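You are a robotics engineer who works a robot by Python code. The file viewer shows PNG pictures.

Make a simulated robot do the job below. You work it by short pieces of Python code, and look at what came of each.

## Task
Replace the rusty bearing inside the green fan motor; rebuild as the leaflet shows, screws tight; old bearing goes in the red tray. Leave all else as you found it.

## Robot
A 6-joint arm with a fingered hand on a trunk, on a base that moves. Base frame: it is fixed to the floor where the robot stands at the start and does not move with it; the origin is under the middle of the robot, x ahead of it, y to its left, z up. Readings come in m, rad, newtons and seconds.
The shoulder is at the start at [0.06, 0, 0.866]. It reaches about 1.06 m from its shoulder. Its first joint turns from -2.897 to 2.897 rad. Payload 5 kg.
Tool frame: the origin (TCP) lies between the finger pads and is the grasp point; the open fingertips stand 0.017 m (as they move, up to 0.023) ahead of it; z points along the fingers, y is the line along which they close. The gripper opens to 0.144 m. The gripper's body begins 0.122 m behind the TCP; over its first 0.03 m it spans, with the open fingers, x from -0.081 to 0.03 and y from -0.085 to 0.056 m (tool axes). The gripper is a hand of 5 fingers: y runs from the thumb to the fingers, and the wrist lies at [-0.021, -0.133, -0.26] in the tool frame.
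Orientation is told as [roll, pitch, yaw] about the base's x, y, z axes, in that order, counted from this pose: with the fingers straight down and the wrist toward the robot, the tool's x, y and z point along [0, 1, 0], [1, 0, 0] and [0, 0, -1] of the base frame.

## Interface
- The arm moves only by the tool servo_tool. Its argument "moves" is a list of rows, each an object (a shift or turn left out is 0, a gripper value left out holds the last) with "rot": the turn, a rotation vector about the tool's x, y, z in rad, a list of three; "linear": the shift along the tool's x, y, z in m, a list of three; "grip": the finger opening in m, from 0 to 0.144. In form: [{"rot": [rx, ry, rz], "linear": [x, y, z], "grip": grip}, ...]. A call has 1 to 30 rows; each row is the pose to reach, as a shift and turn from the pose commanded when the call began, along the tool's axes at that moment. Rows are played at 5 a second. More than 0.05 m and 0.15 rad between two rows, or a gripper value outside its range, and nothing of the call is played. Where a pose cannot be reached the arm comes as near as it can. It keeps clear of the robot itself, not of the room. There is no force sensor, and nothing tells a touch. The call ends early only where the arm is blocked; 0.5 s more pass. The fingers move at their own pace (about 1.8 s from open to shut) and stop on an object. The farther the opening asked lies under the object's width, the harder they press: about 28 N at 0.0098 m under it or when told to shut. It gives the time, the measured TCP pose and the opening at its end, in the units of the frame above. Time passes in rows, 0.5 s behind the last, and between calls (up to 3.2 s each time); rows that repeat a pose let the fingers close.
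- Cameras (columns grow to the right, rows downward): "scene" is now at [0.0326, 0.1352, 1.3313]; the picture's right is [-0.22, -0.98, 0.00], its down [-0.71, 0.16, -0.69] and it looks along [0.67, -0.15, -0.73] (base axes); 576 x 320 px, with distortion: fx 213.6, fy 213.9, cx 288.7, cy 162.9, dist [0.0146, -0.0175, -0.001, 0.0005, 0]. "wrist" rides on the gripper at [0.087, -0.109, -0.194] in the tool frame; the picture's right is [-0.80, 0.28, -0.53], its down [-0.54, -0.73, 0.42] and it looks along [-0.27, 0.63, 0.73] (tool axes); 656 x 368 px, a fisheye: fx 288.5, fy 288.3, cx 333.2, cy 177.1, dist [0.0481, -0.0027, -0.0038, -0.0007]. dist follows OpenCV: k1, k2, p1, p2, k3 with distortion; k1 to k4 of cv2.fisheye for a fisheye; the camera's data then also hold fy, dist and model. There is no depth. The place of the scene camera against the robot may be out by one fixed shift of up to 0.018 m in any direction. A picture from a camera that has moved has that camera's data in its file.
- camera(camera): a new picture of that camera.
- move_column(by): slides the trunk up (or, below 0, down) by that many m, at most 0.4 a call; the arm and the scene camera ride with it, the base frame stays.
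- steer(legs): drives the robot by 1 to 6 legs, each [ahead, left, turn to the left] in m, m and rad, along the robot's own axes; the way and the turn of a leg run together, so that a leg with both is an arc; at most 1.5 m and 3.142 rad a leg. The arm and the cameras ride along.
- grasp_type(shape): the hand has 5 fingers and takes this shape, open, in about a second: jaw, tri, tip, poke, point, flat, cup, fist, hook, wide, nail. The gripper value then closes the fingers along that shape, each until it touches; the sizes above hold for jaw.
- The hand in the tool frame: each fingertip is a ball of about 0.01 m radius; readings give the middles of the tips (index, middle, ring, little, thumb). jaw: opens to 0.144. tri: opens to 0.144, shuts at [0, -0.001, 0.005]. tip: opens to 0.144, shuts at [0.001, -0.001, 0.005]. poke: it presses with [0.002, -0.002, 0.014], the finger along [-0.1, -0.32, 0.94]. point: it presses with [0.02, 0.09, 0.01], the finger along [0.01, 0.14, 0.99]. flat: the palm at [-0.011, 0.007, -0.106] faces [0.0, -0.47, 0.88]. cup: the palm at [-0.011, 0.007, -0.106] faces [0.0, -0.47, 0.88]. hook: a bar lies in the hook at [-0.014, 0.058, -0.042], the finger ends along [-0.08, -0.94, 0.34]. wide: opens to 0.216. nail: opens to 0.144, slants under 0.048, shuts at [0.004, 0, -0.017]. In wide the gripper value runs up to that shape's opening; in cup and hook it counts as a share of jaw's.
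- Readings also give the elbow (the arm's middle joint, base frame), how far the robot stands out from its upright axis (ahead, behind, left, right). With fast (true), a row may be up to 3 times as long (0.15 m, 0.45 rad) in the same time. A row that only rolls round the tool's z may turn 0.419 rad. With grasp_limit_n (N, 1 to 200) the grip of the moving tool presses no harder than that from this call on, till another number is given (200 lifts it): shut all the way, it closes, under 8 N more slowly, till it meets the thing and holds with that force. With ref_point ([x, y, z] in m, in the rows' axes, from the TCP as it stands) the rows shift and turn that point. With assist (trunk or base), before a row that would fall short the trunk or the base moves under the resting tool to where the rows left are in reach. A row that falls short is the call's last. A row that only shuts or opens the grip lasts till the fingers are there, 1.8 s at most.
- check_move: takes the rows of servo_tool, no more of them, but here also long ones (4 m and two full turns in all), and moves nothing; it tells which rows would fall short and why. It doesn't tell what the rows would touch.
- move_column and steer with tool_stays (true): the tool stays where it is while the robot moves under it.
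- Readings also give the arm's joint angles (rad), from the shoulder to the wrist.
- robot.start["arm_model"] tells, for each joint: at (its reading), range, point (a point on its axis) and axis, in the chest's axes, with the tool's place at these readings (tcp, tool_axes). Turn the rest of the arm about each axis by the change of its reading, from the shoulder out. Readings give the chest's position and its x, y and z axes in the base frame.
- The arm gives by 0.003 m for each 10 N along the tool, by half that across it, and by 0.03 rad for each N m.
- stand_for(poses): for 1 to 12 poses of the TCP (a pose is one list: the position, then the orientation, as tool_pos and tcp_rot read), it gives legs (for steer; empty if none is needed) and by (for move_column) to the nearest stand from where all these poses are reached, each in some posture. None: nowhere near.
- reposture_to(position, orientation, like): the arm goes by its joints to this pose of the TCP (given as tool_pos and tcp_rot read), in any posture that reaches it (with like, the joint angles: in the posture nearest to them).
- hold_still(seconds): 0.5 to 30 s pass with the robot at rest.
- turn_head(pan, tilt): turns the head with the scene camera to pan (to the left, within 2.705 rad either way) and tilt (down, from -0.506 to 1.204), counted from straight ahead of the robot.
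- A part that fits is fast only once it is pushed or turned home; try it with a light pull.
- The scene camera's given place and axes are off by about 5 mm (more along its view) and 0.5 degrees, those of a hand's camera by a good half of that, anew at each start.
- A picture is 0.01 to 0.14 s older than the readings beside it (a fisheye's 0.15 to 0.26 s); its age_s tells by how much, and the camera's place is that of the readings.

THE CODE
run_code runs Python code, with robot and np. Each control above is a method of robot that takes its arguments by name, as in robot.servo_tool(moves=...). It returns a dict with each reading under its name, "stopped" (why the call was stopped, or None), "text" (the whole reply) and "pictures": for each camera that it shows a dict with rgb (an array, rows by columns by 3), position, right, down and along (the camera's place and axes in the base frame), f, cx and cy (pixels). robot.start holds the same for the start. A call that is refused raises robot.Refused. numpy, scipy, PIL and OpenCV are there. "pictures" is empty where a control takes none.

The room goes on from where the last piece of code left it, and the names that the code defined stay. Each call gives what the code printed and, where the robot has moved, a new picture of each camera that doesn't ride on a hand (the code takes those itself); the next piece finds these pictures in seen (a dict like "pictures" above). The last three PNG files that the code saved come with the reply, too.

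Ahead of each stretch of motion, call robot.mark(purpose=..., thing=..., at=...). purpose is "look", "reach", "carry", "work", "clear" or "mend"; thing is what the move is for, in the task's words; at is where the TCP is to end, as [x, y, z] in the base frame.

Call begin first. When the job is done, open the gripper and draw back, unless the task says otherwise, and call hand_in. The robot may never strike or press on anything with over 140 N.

Request:
begin()

```text
The code runs in /workdir/runs/start0.
t: 0.0
tool_pos: [0.3714, -0.2281, 1.0195]
tcp_rot: [0.0, 0.0, -0.001]
gripper_width: 0.1439
shape: jaw
fingertips: [[0.0089, 0.0801, 0.0053], [-0.0154, 0.082, 0.0061], [-0.0386, 0.0829, 0.0003], [-0.0615, 0.0809, -0.0256], [-0.0004, -0.0831, 0.003]]
joint angles: [0.951, -0.391, 0.0, 1.883, 0.091, 1.524, -1.456]
elbow: [0.0036, 0.0785, 1.2069]
trunk travel left (down, up): [-0.275, 0.315]
robot x, y, heading: [0.0023, 0.0025, -0.002]
stands out: [0.479, 0.319, 0.319, 0.319]
chest position: [0.0001, -0.0001, 0.866]
chest axes: [[1.0, 0.0, 0.0], [0.0, 1.0, 0.0], [0.0, 0.0, 1.0]]
head pan, tilt: [-0.22, 0.813]
at 0 s; pictures: scene
```

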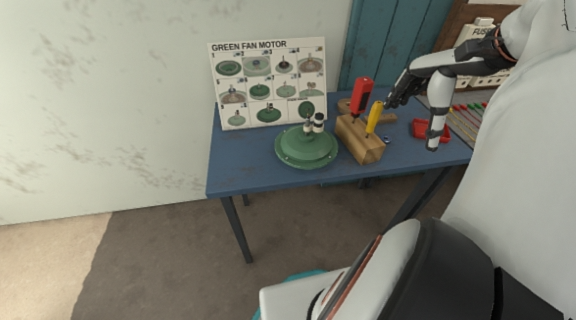

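```python
import numpy as np, cv2, json
from PIL import Image
print({k:(v if k!='pictures' else list(v.keys())) for k,v in robot.start.items()})
p=robot.start['pictures']['scene']
print({k:v for k,v in p.items() if k!='rgb'})
def save(img,name,s=1,crop=None):
    if crop is not None:
        x0,y0,x1,y1=crop; img=img[y0:y1,x0:x1]
    if s!=1: img=cv2.resize(img,None,fx=s,fy=s,interpolation=cv2.INTER_CUBIC)
    Image.fromarray(img).save(name)
save(p['rgb'],'a.png',5,(190,20,490,200))
w=robot.camera(camera='wrist')
print(w['text'])
pw=w['pictures']['wrist']
print({k:v for k,v in pw.items() if k!='rgb'})
save(pw['rgb'],'b.png',2)
```

```text
{'stopped': None, 'text': 't: 0.0\ntool_pos: [0.3714, -0.2281, 1.0195]\ntcp_rot: [0.0, 0.0, -0.001]\ngripper_width: 0.1439\nshape: jaw\nfingertips: [[0.0089, 0.0801, 0.0053], [-0.0154, 0.082, 0.0061], [-0.0386, 0.0829, 0.0003], [-0.0615, 0.0809, -0.0256], [-0.0004, -0.0831, 0.003]]\njoint angles: [0.951, -0.391, 0.0, 1.883, 0.091, 1.524, -1.456]\nelbow: [0.0036, 0.0785, 1.2069]\ntrunk travel left (down, up): [-0.275, 0.315]\nrobot x, y, heading: [0.0023, 0.0025, -0.002]\nstands out: [0.479, 0.319, 0.319, 0.319]\nchest position: [0.0001, -0.0001, 0.866]\nchest axes: [[1.0, 0.0, 0.0], [0.0, 1.0, 0.0], [0.0, 0.0, 1.0]]\nhead pan, tilt: [-0.22, 0.813]', 't': 0.0, 'tool_pos': [0.3714, -0.2281, 1.0195], 'tcp_rot': [0.0, 0.0, -0.001], 'gripper_width': 0.1439, 'shape': 'jaw', 'fingertips': [[0.0089, 0.0801, 0.0053], [-0.0154, 0.082, 0.0061], [-0.0386, 0.0829, 0.0003], [-0.0615, 0.0809, -0.0256], [-0.0004, -0.0831, 0.003]], 'joint angles': [0.951, -0.391, 0.0, 1.883, 0.091, 1.524, -1.456], 'elbow': [0.0036, 0.0785, 1.2069], 'trunk travel left (down, up)': [-0.275, 0.315], 'robot x, y, heading': [0.0023, 0.0025, -0.002], 'stands out': [0.479, 0.319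, 0.319, 0.319], 'chest position': [0.0001, -0.0001, 0.866], 'chest axes': [[1.0, 0.0, 0.0], [0.0, 1.0, 0.0], [0.0, 0.0, 1.0]], 'head pan, tilt': [-0.22, 0.813], 'pictures': ['scene', 'wrist'], 'arm_model': {'at': [0.95173, -0.3913, 0.0, 1.88286, 0.09093, 1.52437, -1.4556], 'range': [[-2.86234, 2.86234], [-1.46608, 2.05949], [0.0, 0.0], [0.03491, 2.56563], [-2.86234, 2.86234], [-2.86234, 2.86234], [-3.00197, 3.00197]], 'point': [[0.06, 0.0, -0.1714], [0.06, 0.0, 0.0002], [0.0365, 0.0329, 0.0983], [0.0027, 0.0804, 0.3422], [0.0768, -0.0237, 0.3916], [0.2382, -0.2502, 0.4137], [0.2803, -0.2502, 0.3577]], 'axis': [[0.0, 0.0, -1.0], [0.8145, 0.5802, 0.0], [0.0, 0.0, 0.0], [0.8145, 0.5802, 0.0], [0.5784, -0.8119, 0.0791], [0.988, 0.0993, 0.1181], [0.6017, -0.0002, -0.7987]], 'slides': [False, False, False, False, False, False, False], 'tcp': [0.3715, -0.229, 0.1534], 'tool_axes': [[0.0001, 1.0, -0.0001], [1.0, -0.0001, -0.0002], [-0.0002, -0.0001, -1.0]]}}
{'position': array([0.0326, 0.1352, 1.3313]), 'right': array([-0.2175, -0.9761,  0.    ]), 'down': array([-0.7093,  0.158 , -0.6869]), 'along': array([ 0.6705, -0.1494, -0.7267]), 'f': 213.6, 'cx': 288.7, 'cy': 162.9, 'fy': 213.9, 'dist': array([ 0.0146, -0.0175, -0.001 ,  0.0005,  0.    ]), 'model': 'radial', 'age_s': 0.068}
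taken
{'position': array([ 0.2634, -0.1427,  1.2117]), 'right': array([ 0.2837, -0.7967,  0.5338]), 'down': array([-0.7259, -0.5421, -0.4233]), 'along': array([ 0.6265, -0.2674, -0.7321]), 'f': 288.5, 'cx': 333.2, 'cy': 177.1, 'fy': 288.3, 'dist': array([ 0.0481, -0.0027, -0.0038, -0.0007]), 'model': 'fisheye', 'age_s': 0.209}
at 0 s; pictures: a.png, b.png
```

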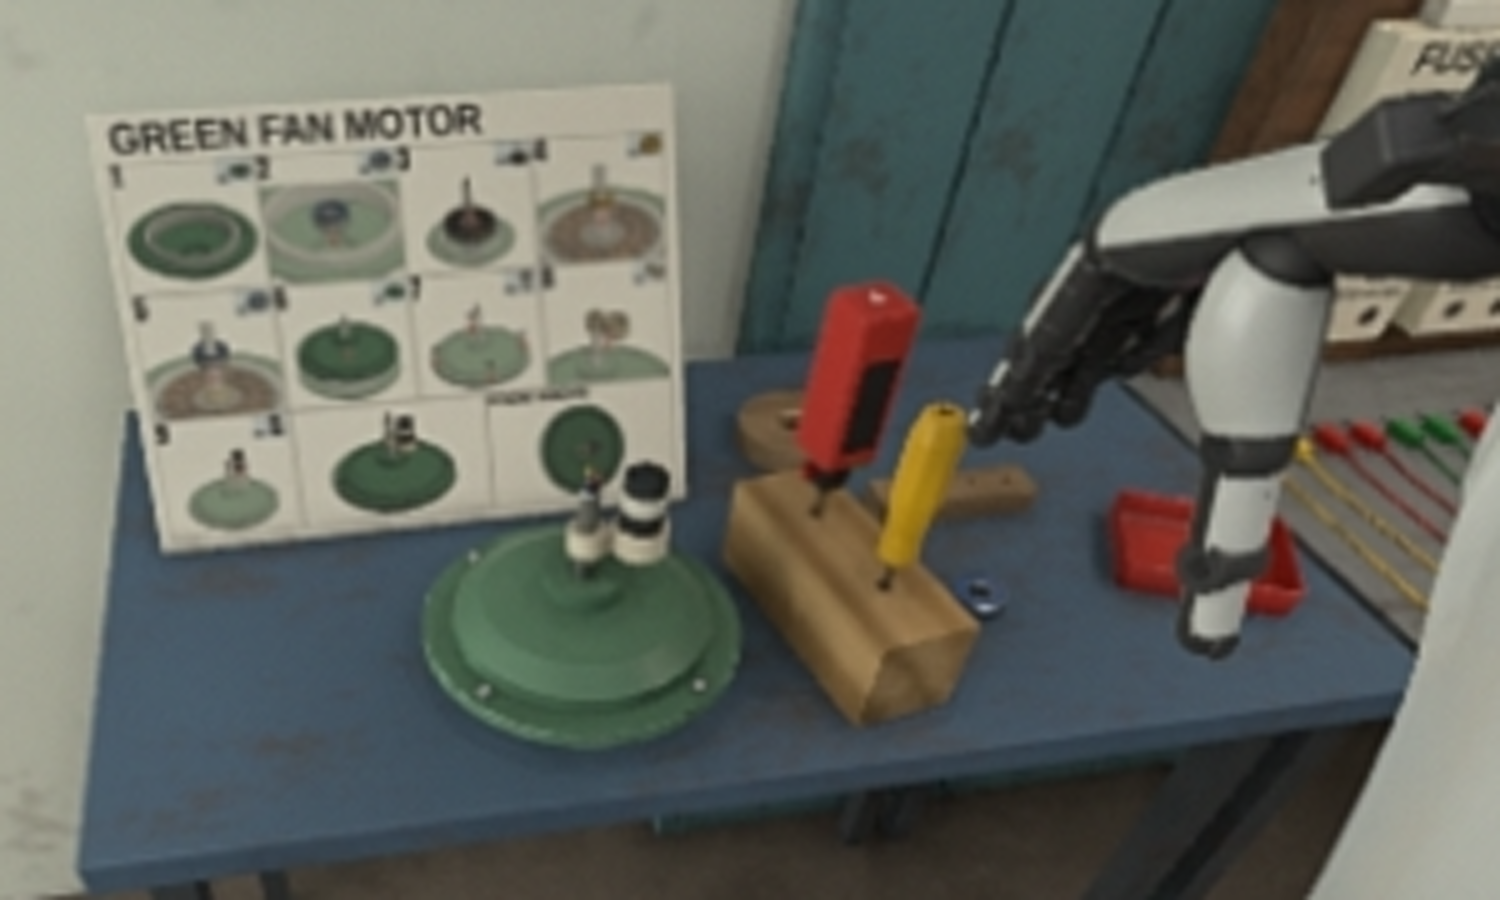

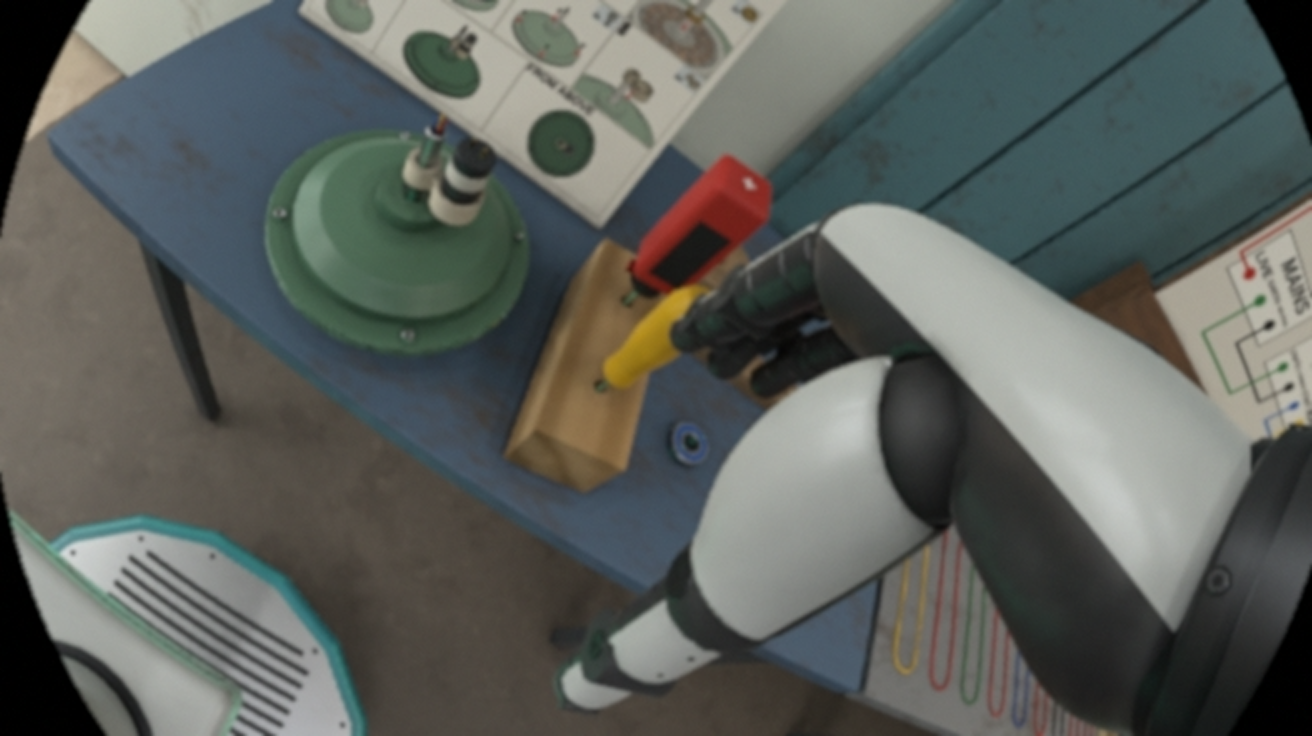

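```python
from scipy.spatial.transform import Rotation as Rot
import time
def camR(p): return np.array([p['right'],p['down'],p['along']],float)
def K(p): return np.array([[p['f'],0,p['cx']],[0,p.get('fy',p['f']),p['cy']],[0,0,1.]])
def proj(p,X):
    X=np.atleast_2d(np.array(X,float)); Xc=(X-p['position'])@camR(p).T
    if p.get('model')=='fisheye':
        r=np.hypot(Xc[:,0],Xc[:,1]); th=np.arctan2(r,Xc[:,2]); k=p['dist']
        td=th*(1+k[0]*th**2+k[1]*th**4+k[2]*th**6+k[3]*th**8)
        s=td/np.maximum(r,1e-12)
        return np.c_[p['f']*Xc[:,0]*s+p['cx'],p['fy']*Xc[:,1]*s+p['cy']]
    x=Xc[:,0]/Xc[:,2];y=Xc[:,1]/Xc[:,2];k1,k2,p1,p2,k3=p['dist'];r2=x*x+y*y
    f=1+k1*r2+k2*r2**2+k3*r2**3
    return np.c_[p['f']*(x*f+2*p1*x*y+p2*(r2+2*x*x))+p['cx'],p['fy']*(y*f+p1*(r2+2*y*y)+2*p2*x*y)+p['cy']]
def ray(p,uv):
    uv=np.atleast_2d(np.array(uv,float))
    if p.get('model')=='fisheye':
        x=(uv[:,0]-p['cx'])/p['f'];y=(uv[:,1]-p['cy'])/p['fy'];td=np.hypot(x,y);th=td.copy();k=p['dist']
        for i in range(30): th=td/(1+k[0]*th**2+k[1]*th**4+k[2]*th**6+k[3]*th**8)
        s=np.sin(th)/np.maximum(td,1e-12); d=np.c_[x*s,y*s,np.cos(th)]
    else:
        n=cv2.undistortPoints(uv.reshape(-1,1,2),K(p),np.array(p['dist'])).reshape(-1,2); d=np.c_[n,np.ones(len(n))]
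    d=d@camR(p); return d/np.linalg.norm(d,axis=1,keepdims=True)
def onz(p,uv,z):
    d=ray(p,uv); t=(z-p['position'][2])/d[:,2]; return p['position']+d*t[:,None]
def tri(obs):
    A=np.zeros((3,3));b=np.zeros(3)
    for p,uv in obs:
        d=ray(p,uv)[0];M=np.eye(3)-np.outer(d,d);A+=M;b+=M@p['position']
    X=np.linalg.solve(A,b); return X,[np.round(proj(p,X)[0]-uv,1) for p,uv in obs]
def shot(cam,n=4):
    ps=[robot.camera(camera=cam)['pictures'][cam] for i in range(n)]
    p=dict(ps[-1]); p['rgb']=np.clip(np.mean([q['rgb'].astype(float) for q in ps],0)+.5,0,255).astype(np.uint8); return p
np.set_printoptions(precision=4,suppress=True)
t0=time.time()
S0=shot('scene',6); W0=shot('wrist',6)
print(time.time()-t0)
def sharp(img,s=1.2,a=1.0):
    f=img.astype(float); b=cv2.GaussianBlur(f,(0,0),s); return np.clip(f+a*(f-b),0,255).astype(np.uint8)
save(sharp(S0['rgb']),'a.png',10,(200,30,335,135))
save(sharp(W0['rgb']),'b.png',5,(120,0,420,250))
save(S0['rgb'],'c.png',2)
```

```text
11.561504602432251
at 0 s; pictures: a.png, b.png, c.png
```

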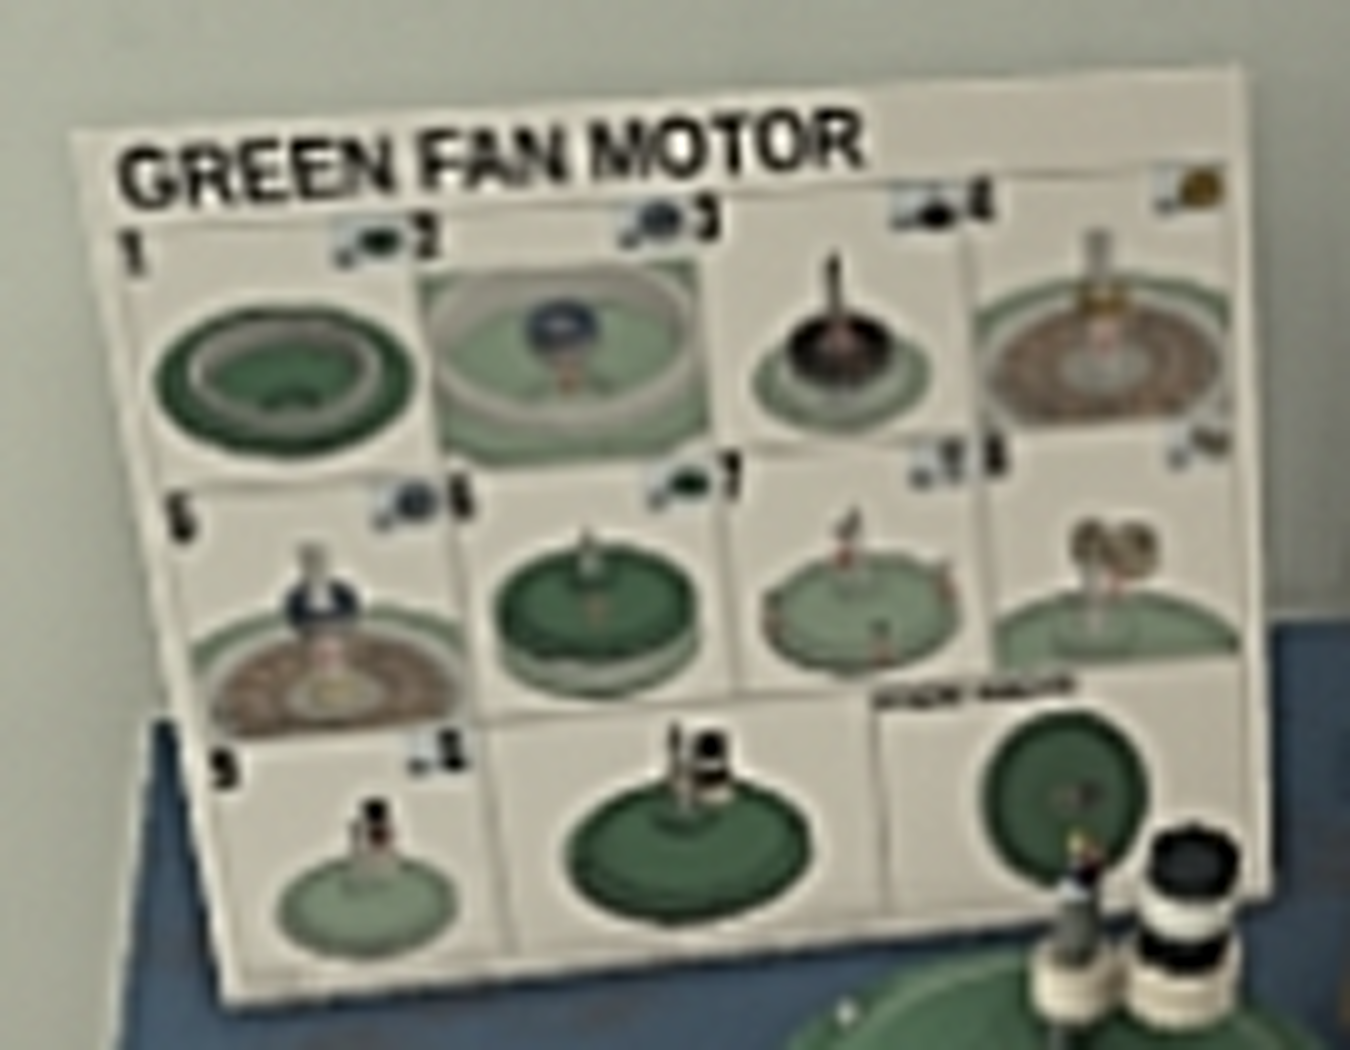

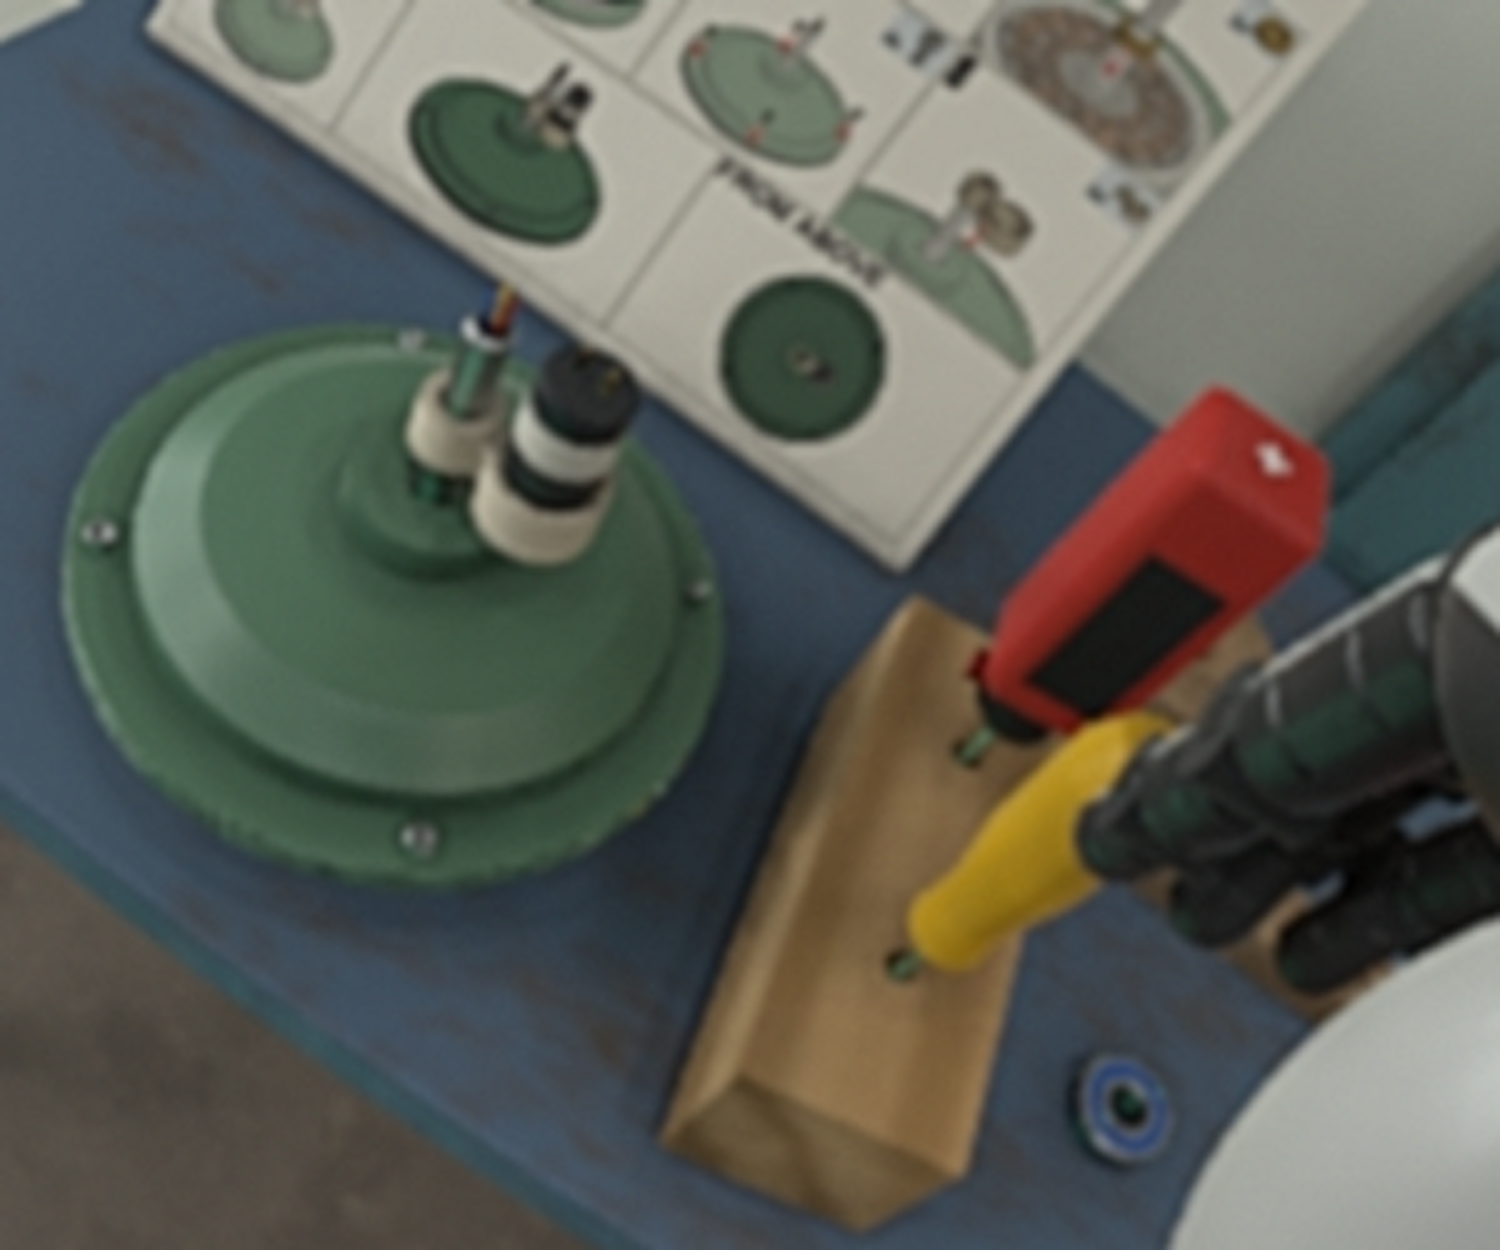

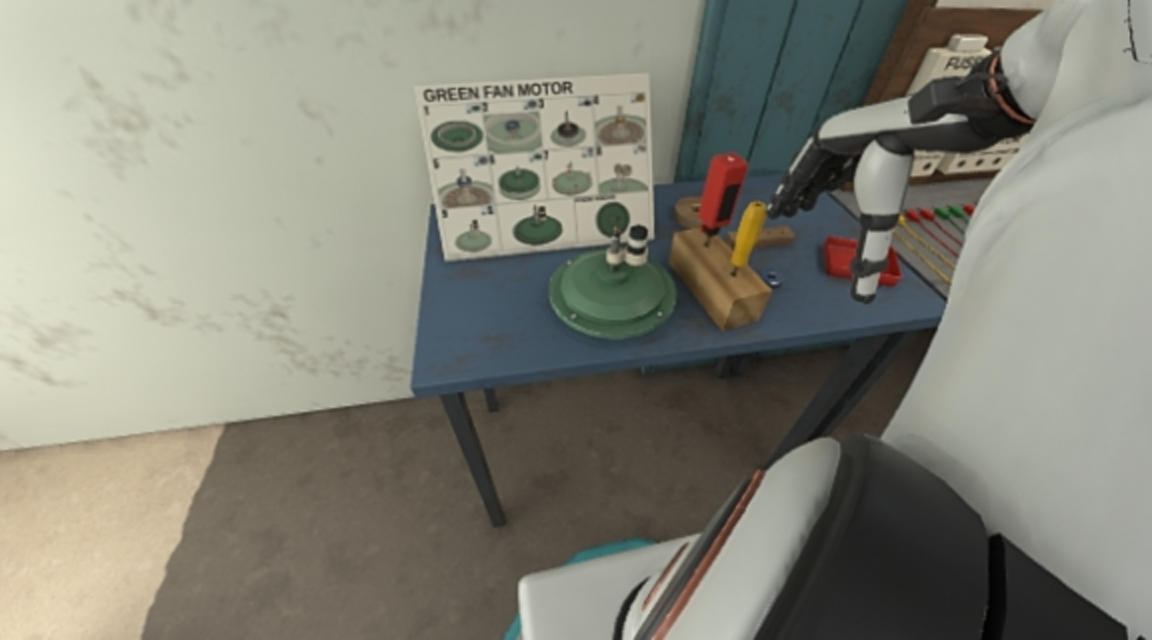

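```python
def px(x,y,s,o): return np.array([(x+.5)/s-.5+o[0],(y+.5)/s-.5+o[1]])
so=(190,20);wo=(120,0)
pairs={'screwA':((484,691),(98,532)),'screwB':((699,684),(418,838)),'screwD':((474,556),(412,340)),'bearing':((982,595),(1125,1105)),
'redtop':((877,296),(1273,459)),'redhole':((819,513),(968,752)),'yelhole':((885,585),(903,964)),'leafBL':((163,551),(150,35)),'leafBR':((686,497),(900,572)),
'captop':((647,478),(590,383)),'blockcorner':((862,722),(662,1140)),'shaft':((590,487),(487,328))}
for k,(a,b) in pairs.items():
    print(k,*tri([(S0,px(*a,5,so)),(W0,px(*b,5,wo))]))
print('table corner',*tri([(S0,px(82,872,5,so)),(W0,px(48,133,2,(0,0)))]))
save(sharp(S0['rgb']),'a.png',9,(325,65,480,175))
```

```text
screwA [0.4791 0.039  0.8616] [array([1.3, 2.1]), array([ 1. , -5.1])]
screwB [ 0.4548 -0.0913  0.8646] [array([1.4, 1.7]), array([ 0.4, -5.1])]
screwD [0.6119 0.0183 0.8592] [array([0.9, 2.1]), array([ 1.4, -4.4])]
bearing [ 0.5137 -0.3198  0.8487] [array([0.8, 0.6]), array([-0.2, -2.1])]
redtop [ 0.5764 -0.2172  1.0366] [array([0.4, 2.8]), array([ 3.2, -5.3])]
redhole [ 0.5636 -0.2107  0.8958] [array([1. , 1.5]), array([ 0.8, -4. ])]
yelhole [ 0.4827 -0.2189  0.8983] [array([1.4, 1.3]), array([ 0.1, -4.3])]
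leafBL [0.7186 0.2392 0.8172] [array([1. , 2.4]), array([ 1.6, -4.2])]
leafBR [ 0.6872 -0.1692  0.8282] [array([0.9, 1.8]), array([ 1.2, -3.8])]
captop [ 0.5294 -0.0692  0.9661] [array([0.8, 2.1]), array([ 1.8, -5. ])]
blockcorner [ 0.427  -0.1919  0.8394] [array([1.2, 0.9]), array([-0.3, -3.3])]
shaft [ 0.534  -0.0368  0.9598] [array([1. , 2.6]), array([ 2.2, -6.2])]
table corner [0.4327 0.2889 0.8142] [array([1.1, 1.9]), array([ 0.8, -3.7])]
at 0 s; pictures: a.png
```

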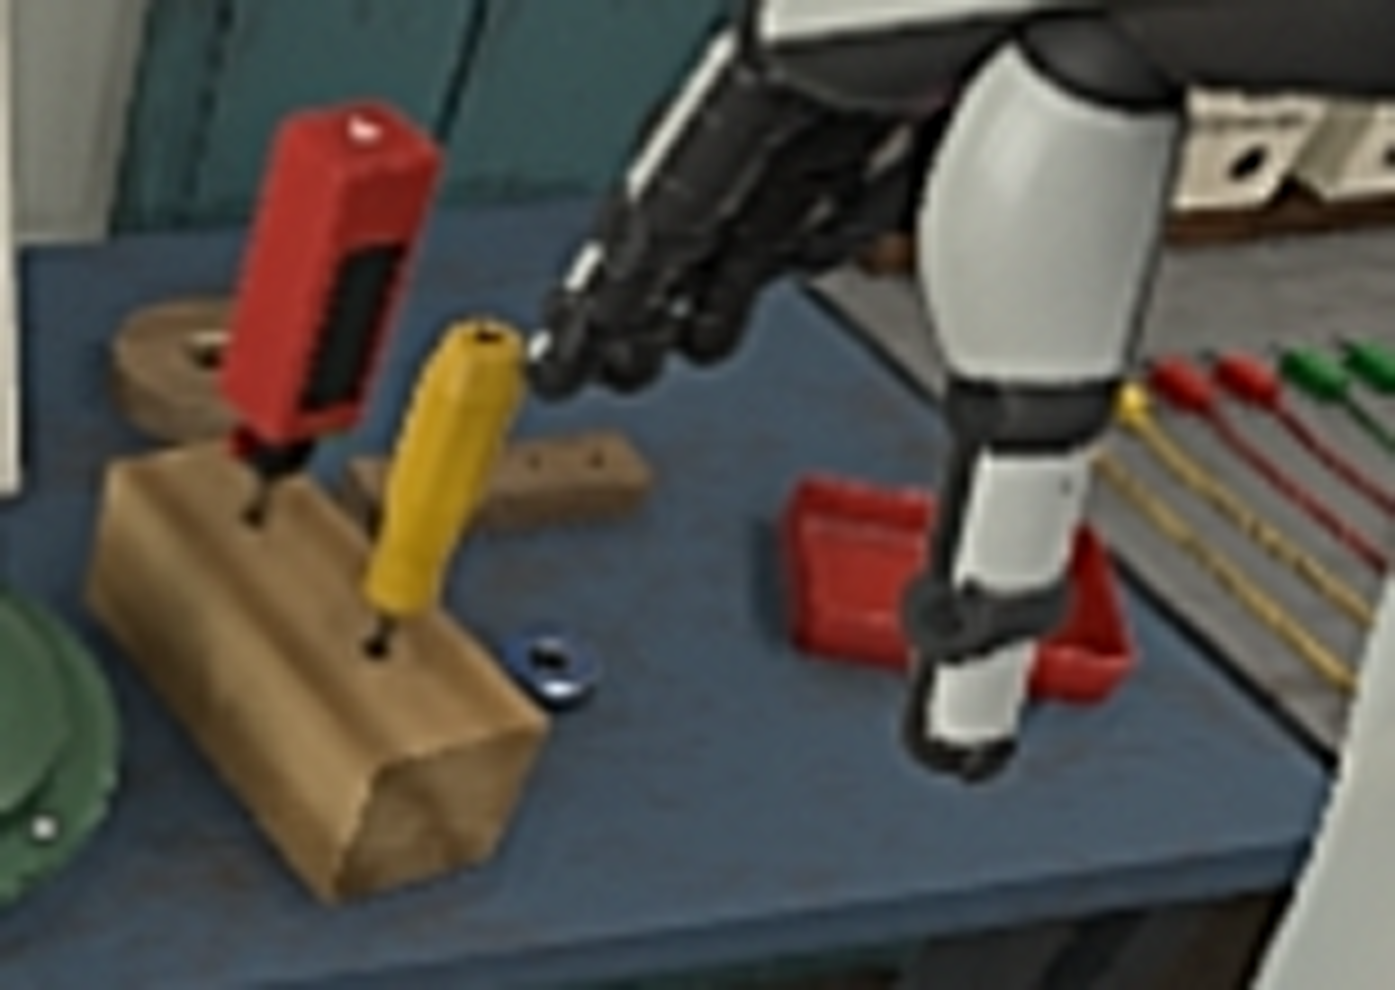

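```python
AM=robot.start['arm_model']
R0=np.array([[0,1,0],[1,0,0],[0,0,-1.]]).T
def RPY(r,p,y): return Rot.from_euler('xyz',[r,p,y]).as_matrix()@R0
def toRPY(R): return Rot.from_matrix(R@R0.T).as_euler('xyz')
AX=np.array(AM['axis'],float);PT=np.array(AM['point'],float);Q0=np.array(AM['at']);RNG=np.array(AM['range'])
def fk(q,chest=np.array([0,0,.866]),full=False):
    R=np.eye(3);t=np.zeros(3);pts=[];axs=[]
    for i in range(7):
        pts.append(R@PT[i]+t+chest);axs.append(R@AX[i])
        if i==2: continue
        Ri=Rot.from_rotvec(AX[i]/np.linalg.norm(AX[i])*(q[i]-Q0[i])).as_matrix()
        t=R@(PT[i]-Ri@PT[i])+t;R=R@Ri
    P=R@np.array(AM['tcp'])+t+chest;Rt=R@np.array(AM['tool_axes']).T
    return (P,Rt,np.array(pts),np.array(axs)) if full else (P,Rt)
def ik(P,R,q,chest=np.array([0,0,.866]),n=60):
    q=np.array(q,float)
    for it in range(n):
        p,r,pts,axs=fk(q,chest,True)
        e=np.r_[P-p,Rot.from_matrix(R@r.T).as_rotvec()*.3]
        J=np.array([np.r_[np.cross(axs[i],p-pts[i]),axs[i]*.3] for i in range(7)]).T
        if np.linalg.norm(e)<1e-5: break
        dq=J.T@np.linalg.solve(J@J.T+1e-5*np.eye(6),e)
        m=np.abs(dq).max()
        if m>.25: dq*=.25/m
        q=np.clip(q+dq,RNG[:,0],RNG[:,1])
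    sv=np.linalg.svd(J,compute_uv=False)[5]
    return q,np.linalg.norm(e),sv
for P in [(0.53,-0.07,0.95),(0.57,-0.21,0.98),(0.55,0.18,0.88),(0.5,-0.5,0.87)]:
    print(P)
    for sgn in (1,-1):
        q=Q0.copy()
        for y in np.arange(0,2.5,.3)*sgn:
            q,e,sv=ik(np.array(P),RPY(0,0,y),q); print('  ',round(y,2),np.round(q,2),round(e,4),round(sv,3))
```

```text
(0.53, -0.07, 0.95)
   0.0 [ 0.26 -0.29  0.    1.97 -0.05  0.98 -0.62] 0.0 0.091
   0.3 [ 0.36 -0.22  0.    1.91  0.15  1.13 -1.13] 0.0 0.108
   0.6 [ 0.41 -0.13  0.    1.82  0.22  1.35 -1.56] 0.0 0.126
   0.9 [ 0.43 -0.02  0.    1.71  0.17  1.59 -1.93] 0.0 0.122
   1.2 [ 0.43  0.1   0.    1.58  0.06  1.84 -2.26] 0.0 0.114
   1.5 [ 0.4   0.21  0.    1.44 -0.11  2.1  -2.6 ] 0.0 0.101
   1.8 [ 0.36  0.31  0.    1.31 -0.35  2.38 -2.98] 0.0 0.081
   2.1 [ 0.3   0.39  0.    1.19 -0.69  2.72 -3.  ] 0.1376 0.049
   2.4 [ 0.23  0.42  0.    1.14 -1.05  2.86 -3.  ] 0.2666 0.031
   -0.0 [ 0.26 -0.29  0.    1.97 -0.05  0.98 -0.62] 0.0 0.091
   -0.3 [ 0.15 -0.31  0.    1.99 -0.38  0.97 -0.05] 0.0 0.087
   -0.6 [ 0.03 -0.29  0.    1.97 -0.71  1.1   0.43] 0.0 0.1
   -0.9 [-0.06 -0.23  0.    1.91 -0.95  1.32  0.76] 0.0 0.122
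   -1.2 [-0.12 -0.13  0.    1.83 -1.11  1.57  0.98] 0.0 0.12
   -1.5 [-0.14 -0.02  0.    1.71 -1.22  1.83  1.12] 0.0 0.111
   -1.8 [-0.13  0.09  0.    1.58 -1.32  2.1   1.21] 0.0 0.097
   -2.1 [-0.11  0.2   0.    1.45 -1.42  2.38  1.25] 0.0 0.077
   -2.4 [-0.06  0.3   0.    1.32 -1.58  2.7   1.23] 0.0 0.047
(0.57, -0.21, 0.98)
   0.0 [ 0.55 -0.03  0.    1.64  0.07  1.16 -0.99] 0.0 0.112
   0.3 [ 0.61  0.06  0.    1.54  0.16  1.37 -1.42] 0.0 0.11
   0.6 [ 0.63  0.18  0.    1.41  0.14  1.62 -1.79] 0.0 0.104
   0.9 [ 0.64  0.3   0.    1.25  0.03  1.91 -2.14] 0.0 0.093
   1.2 [ 0.62  0.43  0.    1.06 -0.15  2.22 -2.52] 0.0 0.075
   1.5 [ 0.58  0.57  0.    0.85 -0.49  2.64 -3.  ] 0.0009 0.043
   1.8 [ 0.55  0.64  0.    0.7  -1.07  2.86 -3.  ] 0.2126 0.019
   2.1 [ 0.5   0.6   0.    0.66 -1.44  2.86 -3.  ] 0.3853 0.017
   2.4 [ 0.44  0.55  0.    0.7  -1.58  2.86 -3.  ] 0.467 0.018
   -0.0 [ 0.55 -0.03  0.    1.64  0.07  1.16 -0.99] 0.0 0.112
   -0.3 [ 0.47 -0.08  0.    1.7  -0.15  1.03 -0.5 ] 0.0 0.104
   -0.6 [ 0.37 -0.1   0.    1.72 -0.45  1.04  0.01] 0.0 0.104
   -0.9 [ 0.28 -0.07  0.    1.69 -0.75  1.19  0.43] 0.0 0.11
   -1.2 [ 0.21  0.    0.    1.61 -0.98  1.42  0.71] 0.0 0.108
   -1.5 [ 0.16  0.1   0.    1.5  -1.15  1.69  0.89] 0.0 0.101
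   -1.8 [ 0.14  0.22  0.    1.36 -1.29  1.98  0.99] 0.0 0.088
   -2.1 [ 0.15  0.35  0.    1.19 -1.46  2.31  1.01] 0.0 0.068
   -2.4 [ 0.17  0.48  0.    0.99 -1.75  2.75  0.87] 0.0 0.034
(0.55, 0.18, 0.88)
   0.0 [-0.42 -0.15  0.    2.01 -0.6   0.83  0.42] 0.0 0.085
   0.3 [-0.32 -0.16  0.    2.02 -0.21  0.73 -0.16] 0.0 0.075
   0.6 [-0.22 -0.12  0.    1.98  0.14  0.81 -0.8 ] 0.0 0.084
   0.9 [-0.15 -0.04  0.    1.91  0.3   1.01 -1.31] 0.0 0.106
   1.2 [-0.1   0.06  0.    1.8   0.31  1.25 -1.71] 0.0 0.121
   1.5 [-0.09  0.17  0.    1.67  0.23  1.5  -2.04] 0.0 0.118
   1.8 [-0.1   0.28  0.    1.52  0.1   1.76 -2.36] 0.0 0.11
   2.1 [-0.13  0.39  0.    1.37 -0.09  2.03 -2.68] 0.0 0.097
   2.4 [-0.17  0.49  0.    1.23 -0.32  2.3  -3.  ] 0.0108 0.079
   -0.0 [-0.42 -0.15  0.    2.01 -0.6   0.83  0.42] 0.0 0.085
   -0.3 [-0.51 -0.1   0.    1.96 -0.87  1.04  0.82] 0.0 0.107
   -0.6 [-0.57 -0.01  0.    1.88 -1.03  1.3   1.07] 0.0 0.119
   -0.9 [-0.61  0.09  0.    1.76 -1.13  1.56  1.23] 0.0 0.114
   -1.2 [-0.61  0.2   0.    1.62 -1.2   1.83  1.34] 0.0 0.105
   -1.5 [-0.6   0.31  0.    1.48 -1.26  2.09  1.41] 0.0 0.09
   -1.8 [-0.56  0.42  0.    1.33 -1.34  2.36  1.45] 0.0 0.071
   -2.1 [-0.52  0.51  0.    1.19 -1.45  2.65  1.46] 0.0 0.046
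   -2.4 [-0.62  2.06  0.    0.03 -2.09  1.77 -3.  ] 0.6846 0.019
(0.5, -0.5, 0.87)
   0.0 [ 1.04  0.47  0.    1.28  0.25  1.31 -1.61] 0.0 0.092
   0.3 [ 1.05  0.6   0.    1.08  0.16  1.62 -1.94] 0.0 0.08
   0.6 [ 1.05  0.77  0.    0.81 -0.    1.97 -2.28] 0.0 0.058
   0.9 [ 1.03  1.1   0.    0.23 -0.41  2.61 -2.78] 0.0006 0.002
   1.2 [ 1.    1.07  0.    0.3  -0.4   2.61 -2.88] 0.0685 0.009
   1.5 [ 0.97  1.07  0.    0.33 -0.38  2.61 -2.88] 0.1521 0.006
   1.8 [ 0.93  1.07  0.    0.35 -0.35  2.61 -2.87] 0.2357 0.005
   2.1 [ 0.9   1.22  0.    0.09 -0.71  2.86 -3.  ] 0.3166 0.008
   2.4 [ 0.87  1.16  0.    0.21 -0.55  2.86 -3.  ] 0.3977 0.018
   -0.0 [ 1.04  0.47  0.    1.28  0.25  1.31 -1.61] 0.0 0.092
   -0.3 [ 1.    0.36  0.    1.43  0.24  1.05 -1.22] 0.0 0.097
   -0.6 [ 0.95  0.29  0.    1.54  0.09  0.85 -0.74] 0.0 0.095
   -0.9 [ 0.88  0.25  0.    1.58 -0.22  0.77 -0.16] 0.0 0.09
   -1.2 [ 0.8   0.26  0.    1.58 -0.58  0.86  0.37] 0.0 0.093
   -1.5 [ 0.73  0.3   0.    1.51 -0.84  1.06  0.74] 0.0 0.097
   -1.8 [ 0.68  0.39  0.    1.4  -1.02  1.33  0.96] 0.0 0.094
   -2.1 [ 0.65  0.5   0.    1.23 -1.15  1.64  1.08] 0.0 0.083
   -2.4 [ 0.64  0.64  0.    1.01 -1.28  1.97  1.12] 0.0 0.065
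at 0 s; pictures: none, as the robot has not moved
```

```python
from scipy.spatial.transform import Slerp
ST={'P':np.array(robot.start['tool_pos'],float),'R':RPY(*robot.start['tcp_rot']),'g':0.144,'last':robot.start}
ST['R']=RPY(0,0,0)
def rep(r):
    ST['last']=r
    P=np.array(r['tool_pos']);R=RPY(*r['tcp_rot'])
    print('t',r['t'],'pos',r['tool_pos'],'rot',r['tcp_rot'],'w',r['gripper_width'],'| err mm',np.round((P-ST['P'])*1000,1),'mrad',np.round(Rot.from_matrix(R@ST['R'].T).as_rotvec()*1000,0),'stopped',r['stopped'])
    if r['stopped']: print(r['text'])
def rows_of(poses):
    rows=[]
    for P,R,g in poses:
        row={'linear':[float(v) for v in ST['R'].T@(P-ST['P'])],'rot':[float(v) for v in Rot.from_matrix(ST['R'].T@R).as_rotvec()]}
        if g is not None: row['grip']=float(g)
        rows.append(row)
    return rows
def play(poses,quiet=False,**kw):
    r=None
    for i in range(0,len(poses),30):
        ch=poses[i:i+30]
        r=robot.servo_tool(moves=rows_of(ch),**kw)
        ST['P']=np.array(ch[-1][0],float);ST['R']=ch[-1][1]
        for c in ch:
            if c[2] is not None: ST['g']=c[2]
        ST['last']=r
        if not quiet or r['stopped']: rep(r)
        if r['stopped']: break
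    return r
def plan(wps,v=0.035,w=0.11,blend=0.03,P0=None,R0_=None,g0=None,ease=True):
    """wps: list of (P,R or None,grip or None); rounded corners, eased ends"""
    Ps=[ST['P'] if P0 is None else np.array(P0,float)];Rs=[ST['R'] if R0_ is None else R0_];gs=[ST['g'] if g0 is None else g0]
    for wp in wps:
        Ps.append(np.array(wp[0],float));Rs.append(Rs[-1] if len(wp)<2 or wp[1] is None else wp[1]);gs.append(gs[-1] if len(wp)<3 or wp[2] is None else wp[2])
    Ps=np.array(Ps);n=len(Ps)
    L=np.linalg.norm(np.diff(Ps,axis=0),axis=1)
    A=np.array([Rot.from_matrix(Rs[i].T@Rs[i+1]).magnitude() for i in range(n-1)])
    D=np.maximum(np.maximum(L/v,A/w),1e-3);T=np.r_[0,np.cumsum(D)]
    sl=Slerp(T,Rot.from_matrix(np.array(Rs)))
    def lin(t): return np.array([np.interp(t,T,Ps[:,k]) for k in range(3)])
    def pos(t):
        for i in range(1,n-1):
            if L[i-1]<1e-6 or L[i]<1e-6: continue
            b=min(blend,L[i-1]/2,L[i]/2);a0=T[i]-b/L[i-1]*D[i-1];a1=T[i]+b/L[i]*D[i]
            if a0<t<a1:
                u=(t-a0)/(a1-a0);return (1-u)**2*lin(a0)+2*u*(1-u)*Ps[i]+u*u*lin(a1)
        return lin(t)
    N=max(1,int(np.ceil(T[-1]-1e-6)))
    if ease and N>=2:
        N+=1;sp=np.ones(N);sp[0]=.55;sp[-1]=.45
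    else: sp=np.ones(N)
    ts=np.cumsum(sp)/sp.sum()*T[-1];ts[-1]=T[-1];ts=np.minimum(ts,T[-1])
    gch=np.ptp(gs)>1e-6
    return [(pos(t),sl(t).as_matrix(),float(np.interp(t,T,gs)) if gch else None) for t in ts]
def feas(poses):
    q=np.array(ST['last']['joint angles']);ch=np.array(ST['last']['chest position']);worst=0;sv=1;mx=0
    for P,R,g in poses:
        q2,e,s=ik(P,R,q,ch);mx=max(mx,np.abs(q2-q).max());q=q2;worst=max(worst,e);sv=min(sv,s)
    return worst,sv,mx,q
def go(wps,kw={},**k):
    ps=plan(wps,**k);f=feas(ps)
    assert f[0]<1e-3,f
    return play(ps,**kw)
def grip(g,n=1,**kw): return play([(ST['P'],ST['R'],g)]*n,**kw)
def shape(s):
    r=robot.grasp_type(shape=s);ST['g']=r['gripper_width'] if s!='jaw' else 0.144;ST['g']=min(ST['g'],0.144) if s!='wide' else ST['g'];rep(r);print(r['fingertips']);return r
PIC={'S0':S0,'W0':W0}
def look(name,cam='wrist',n=4):
    p=shot(cam,n);p['tcp']=np.array(ST['last']['tool_pos']);p['Rt']=RPY(*ST['last']['tcp_rot']);p['tips']=np.array(ST['last']['fingertips']);PIC[name]=p;return p
W0['tcp']=np.array(robot.start['tool_pos']);W0['Rt']=RPY(*robot.start['tcp_rot']);W0['tips']=np.array(robot.start['fingertips'])
robot.mark(purpose='reach',thing='capacitor on the fan motor',at=[0.51,-0.06,1.06])
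shape('tri')
r=go([((0.41,-0.11,1.06),None,0.1),((0.51,-0.06,1.06),None,0.06)],blend=0.05)
print(r['fingertips'])
W1=look('W1');S1=look('S1','scene')
save(sharp(W1['rgb']),'a.png',2.2)
```

```text
t 0.9 pos [0.3713, -0.2281, 1.0197] rot [0.0, 0.0, -0.003] w 0.1431 | err mm [-0.1  0.   0.2] mrad [ 0.  0. -3.] stopped None
[[0.0122, 0.0812, 0.0048], [-0.0116, 0.0821, 0.0058], [-0.0358, -0.0096, -0.077], [-0.0527, -0.0128, -0.0802], [-0.0004, -0.0831, 0.003]]
t 1.8 pos [0.3805, -0.1973, 1.0309] rot [-0.001, 0.002, -0.001] w 0.1346 | err mm [-129.5 -137.3  -29.1] mrad [-1.  2. -1.] stopped None
[[0.0118, 0.0688, 0.0076], [-0.0136, 0.0742, 0.0052], [-0.0355, -0.0096, -0.0775], [-0.0521, -0.0114, -0.0879], [0.0006, -0.0732, 0.005]]
at 2 s; pictures: scene, a.png
```

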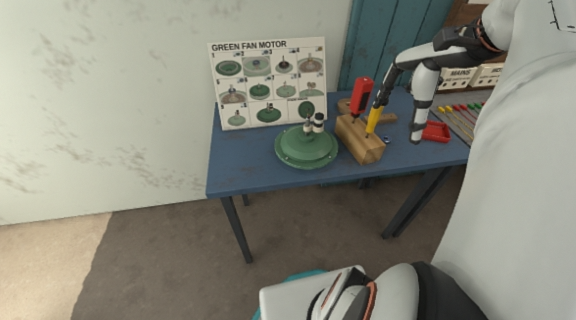

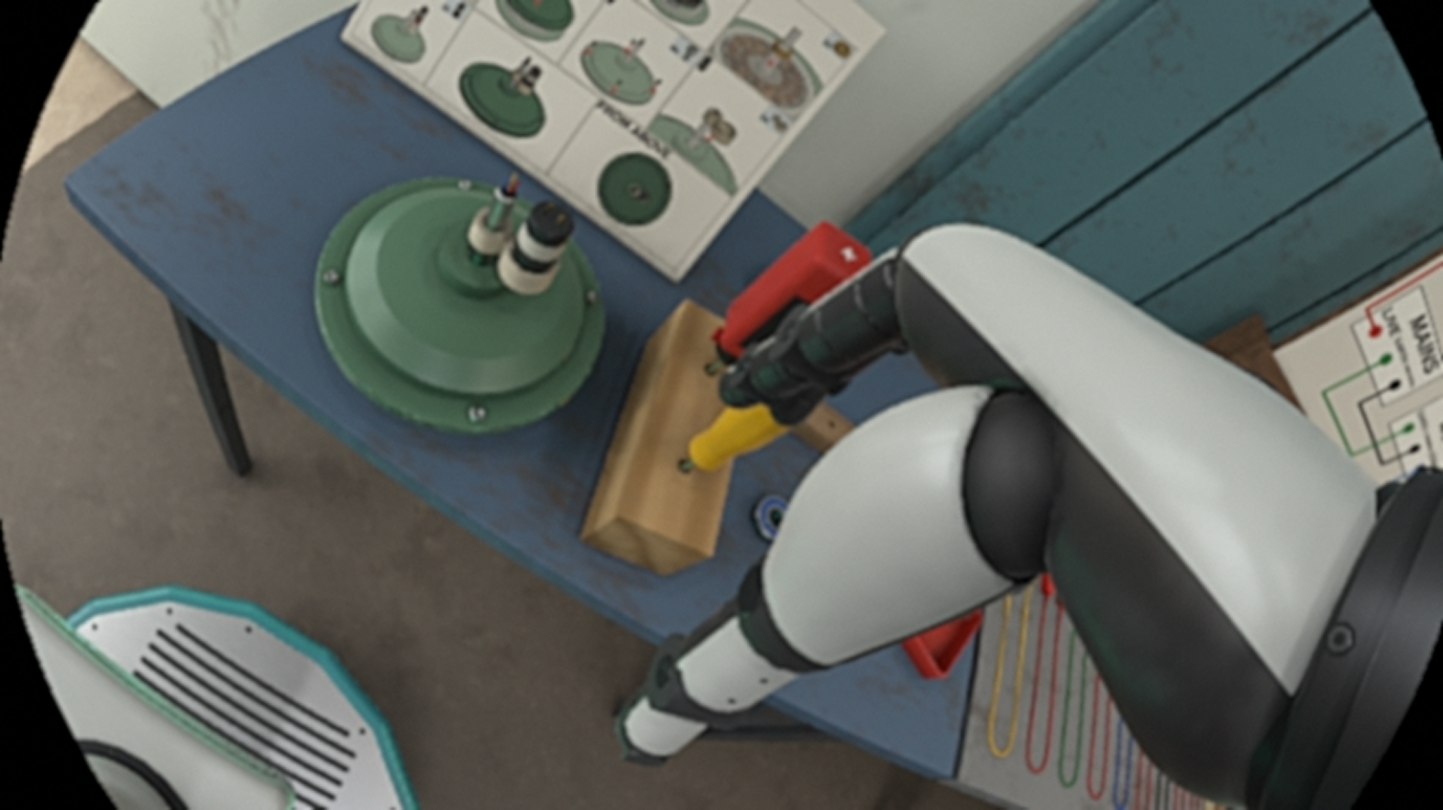

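```python
print(r['text']); print([k for k in r])
```

```text
t: 1.8
tool_pos: [0.3805, -0.1973, 1.0309]
tcp_rot: [-0.001, 0.002, -0.001]
gripper_width: 0.1346
shape: tri
fingertips: [[0.0118, 0.0688, 0.0076], [-0.0136, 0.0742, 0.0052], [-0.0355, -0.0096, -0.0775], [-0.0521, -0.0114, -0.0879], [0.0006, -0.0732, 0.005]]
joint angles: [0.86, -0.436, 0.0, 1.887, 0.054, 1.511, -1.347]
elbow: [-0.0142, 0.0867, 1.2013]
out of reach, approached as far as the arm can: row 2 (row 2: the arm would meet the robot's body; short by 0.019 m and 0.0 rad)
joints allow a turn about the tool's z of: [0.0, -1.222]
trunk travel left (down, up): [-0.275, 0.315]
robot x, y, heading: [0.0023, 0.0025, -0.002]
stands out: [0.487, 0.319, 0.319, 0.319]
chest position: [0.0001, 0.0, 0.866]
chest axes: [[1.0, -0.0001, 0.0], [0.0001, 1.0, -0.0001], [0.0, 0.0001, 1.0]]
head pan, tilt: [-0.22, 0.813]
['stopped', 'text', 't', 'tool_pos', 'tcp_rot', 'gripper_width', 'shape', 'fingertips', 'joint angles', 'elbow', 'out of reach, approached as far as the arm can', "joints allow a turn about the tool's z of", 'trunk travel left (down, up)', 'robot x, y, heading', 'stands out', 'chest position', 'chest axes', 'head pan, tilt', 'pictures']
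at 2 s; pictures: none, as the robot has not moved
```

```python
def resync():
    r=ST['last'];ST['P']=np.array(r['tool_pos'],float);ST['R']=RPY(*r['tcp_rot'])
resync();ST['g']=0.1346
def chk(poses):
    try: return robot.check_move(moves=rows_of(poses[:30]))
    except robot.Refused as e: return {'text':'REFUSED '+str(e)}
for wps in [[((0.51,-0.06,1.06),RPY(0,0,0))],[((0.45,-0.14,1.06),RPY(0,0,0)),((0.51,-0.06,1.06),)],[((0.45,-0.14,1.06),RPY(0,0,0.3)),((0.51,-0.06,1.06),RPY(0,0,0.5))]]:
    ps=plan(wps);c=chk(ps);print(feas(ps));print(c['text']);print({k:v for k,v in c.items() if k!='text'})
for dz in (0,0.1,0.2):
  for P in [(0.51,-0.06,1.06),(0.53,-0.04,1.1),(0.455,-0.09,1.05),(0.48,0.04,1.05),(0.455,-0.09,1.1),(0.53,-0.04,.88),(0.45,-0.33,0.85)]:
    print(dz,P,[np.round(ik(np.array(P),RPY(0,0,y),Q0,np.array([0,0,.866+dz]))[0][[0,1,4,5]],2) for y in (-.6,0,.6)])
```

```text
(np.float64(4.36346825972763e-06), np.float64(0.10404336383784313), np.float64(0.1261805251721806), array([ 0.2509, -0.313 ,  0.    ,  1.7203, -0.1984,  1.3075, -0.643 ]))
would fall short: row 1, 2, 3, 4, 5, 6, 7 (row 1: the arm would meet the robot's body; short by 0.013 m and 0.0 rad; another posture of the arm reaches the last pose; with assist the robot looks for a place from which the rows are in reach)
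fingertips at the last pose, as now bent (base frame): [[0.581, -0.048, 1.05], [0.585, -0.073, 1.052], [0.502, -0.095, 1.136], [0.501, -0.112, 1.146], [0.44, -0.06, 1.053]]
{'stopped': None, 'would fall short': "row 1, 2, 3, 4, 5, 6, 7 (row 1: the arm would meet the robot's body; short by 0.013 m and 0.0 rad; another posture of the arm reaches the last pose; with assist the robot looks for a place from which the rows are in reach)", 'fingertips at the last pose, as now bent (base frame)': [[0.581, -0.048, 1.05], [0.585, -0.073, 1.052], [0.502, -0.095, 1.136], [0.501, -0.112, 1.146], [0.44, -0.06, 1.053]], 'pictures': {}}
(np.float64(3.980411305579312e-06), np.float64(0.10650827777465047), np.float64(0.12034176814839048), array([ 0.2509, -0.313 ,  0.    ,  1.7203, -0.1984,  1.3075, -0.643 ]))
every row is in reach
fingertips at the last pose, as now bent (base frame): [[0.581, -0.048, 1.05], [0.585, -0.073, 1.052], [0.502, -0.095, 1.136], [0.501, -0.112, 1.146], [0.44, -0.06, 1.053]]
{'stopped': None, 'every row is in reach': '', 'fingertips at the last pose, as now bent (base frame)': [[0.581, -0.048, 1.05], [0.585, -0.073, 1.052], [0.502, -0.095, 1.136], [0.501, -0.112, 1.146], [0.44, -0.06, 1.053]], 'pictures': {}}
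(np.float64(3.125405062425807e-06), np.float64(0.11190127007400341), np.float64(0.08148695587588761), array([ 0.3937, -0.1905,  0.    ,  1.6132,  0.0453,  1.5641, -1.3838]))
every row is in reach
fingertips at the last pose, as now bent (base frame): [[0.567, -0.016, 1.05], [0.582, -0.036, 1.052], [0.52, -0.095, 1.136], [0.527, -0.111, 1.146], [0.449, -0.094, 1.053]]
{'stopped': None, 'every row is in reach': '', 'fingertips at the last pose, as now bent (base frame)': [[0.567, -0.016, 1.05], [0.582, -0.036, 1.052], [0.52, -0.095, 1.136], [0.527, -0.111, 1.146], [0.449, -0.094, 1.053]], 'pictures': {}}
0 (0.51, -0.06, 1.06) [array([ 0.01, -0.31, -0.78,  1.42]), array([ 0.25, -0.31, -0.2 ,  1.31]), array([ 0.41, -0.16,  0.06,  1.64])]
0 (0.53, -0.04, 1.1) [array([-0.05, -0.22, -0.84,  1.55]), array([ 0.18, -0.24, -0.29,  1.41]), array([ 0.34, -0.09, -0.01,  1.71])]
0 (0.455, -0.09, 1.05) [array([ 0.12, -0.46, -0.7 ,  1.39]), array([ 0.4 , -0.44, -0.12,  1.35]), array([ 0.55, -0.26,  0.06,  1.72])]
0 (0.48, 0.04, 1.05) [array([-0.32, -0.36, -0.98,  1.58]), array([-0.07, -0.43, -0.4 ,  1.29]), array([ 0.16, -0.32,  0.03,  1.48])]
0 (0.455, -0.09, 1.1) [array([ 0.12, -0.42, -0.74,  1.53]), array([ 0.4 , -0.39, -0.18,  1.49]), array([ 0.55, -0.22, -0.01,  1.86])]
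0 (0.53, -0.04, 0.88) [array([-0.05, -0.27, -0.78,  0.96]), array([ 0.18, -0.29, -0.02,  0.77]), array([ 0.34, -0.14,  0.33,  1.13])]
0 (0.45, -0.33, 0.85) [array([ 0.79, -0.15,  0.04,  0.67]), array([ 0.94, -0.  ,  0.38,  1.06]), array([0.97, 0.21, 0.21, 1.56])]
0.1 (0.51, -0.06, 1.06) [array([ 0.01, -0.35, -0.73,  1.15]), array([ 0.25, -0.35, -0.08,  1.02]), array([ 0.41, -0.19,  0.2 ,  1.37])]
0.1 (0.53, -0.04, 1.1) [array([-0.05, -0.28, -0.78,  1.27]), array([ 0.18, -0.3 , -0.17,  1.11]), array([ 0.34, -0.15,  0.14,  1.43])]
0.1 (0.455, -0.09, 1.05) [array([ 0.12, -0.51, -0.65,  1.12]), array([ 0.4 , -0.48,  0.01,  1.08]), array([ 0.55, -0.29,  0.2 ,  1.46])]
0.1 (0.48, 0.04, 1.05) [array([-0.32, -0.39, -0.93,  1.32]), array([-0.07, -0.47, -0.32,  1.  ]), array([ 0.16, -0.35,  0.17,  1.21])]
0.1 (0.455, -0.09, 1.1) [array([ 0.12, -0.49, -0.67,  1.25]), array([ 0.4 , -0.46, -0.06,  1.21]), array([ 0.55, -0.28,  0.13,  1.59])]
0.1 (0.53, -0.04, 0.88) [array([-0.05, -0.17, -0.88,  0.7 ]), array([ 0.18, -0.19,  0.16,  0.46]), array([ 0.34, -0.04,  0.54,  0.9 ])]
0.1 (0.45, -0.33, 0.85) [array([ 0.79, -0.03,  0.28,  0.37]), array([0.94, 0.11, 0.6 , 0.84]), array([0.97, 0.31, 0.35, 1.34])]
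0.2 (0.51, -0.06, 1.06) [array([ 0.01, -0.32, -0.74,  0.88]), array([ 0.25, -0.32,  0.07,  0.73]), array([ 0.41, -0.15,  0.36,  1.13])]
0.2 (0.53, -0.04, 1.1) [array([-0.05, -0.28, -0.77,  1.01]), array([ 0.18, -0.3 , -0.05,  0.82]), array([ 0.34, -0.15,  0.29,  1.18])]
0.2 (0.455, -0.09, 1.05) [array([ 0.12, -0.48, -0.66,  0.84]), array([ 0.4 , -0.45,  0.18,  0.79]), array([ 0.55, -0.25,  0.36,  1.21])]
0.2 (0.48, 0.04, 1.05) [array([-0.32, -0.35, -0.94,  1.06]), array([-0.07, -0.44, -0.25,  0.7 ]), array([ 0.16, -0.32,  0.35,  0.95])]
0.2 (0.455, -0.09, 1.1) [array([ 0.12, -0.5 , -0.65,  0.98]), array([ 0.4 , -0.47,  0.09,  0.94]), array([ 0.55, -0.28,  0.28,  1.34])]
0.2 (0.53, -0.04, 0.88) [array([-0.05,  0.02, -1.24,  0.48]), array([0.18, 0.  , 0.83, 0.16]), array([0.34, 0.13, 0.85, 0.7 ])]
0.2 (0.45, -0.33, 0.85) [array([0.79, 0.17, 1.29, 0.14]), array([0.94, 0.28, 0.92, 0.67]), array([0.97, 0.46, 0.5 , 1.15])]
at 2 s; pictures: scene
```

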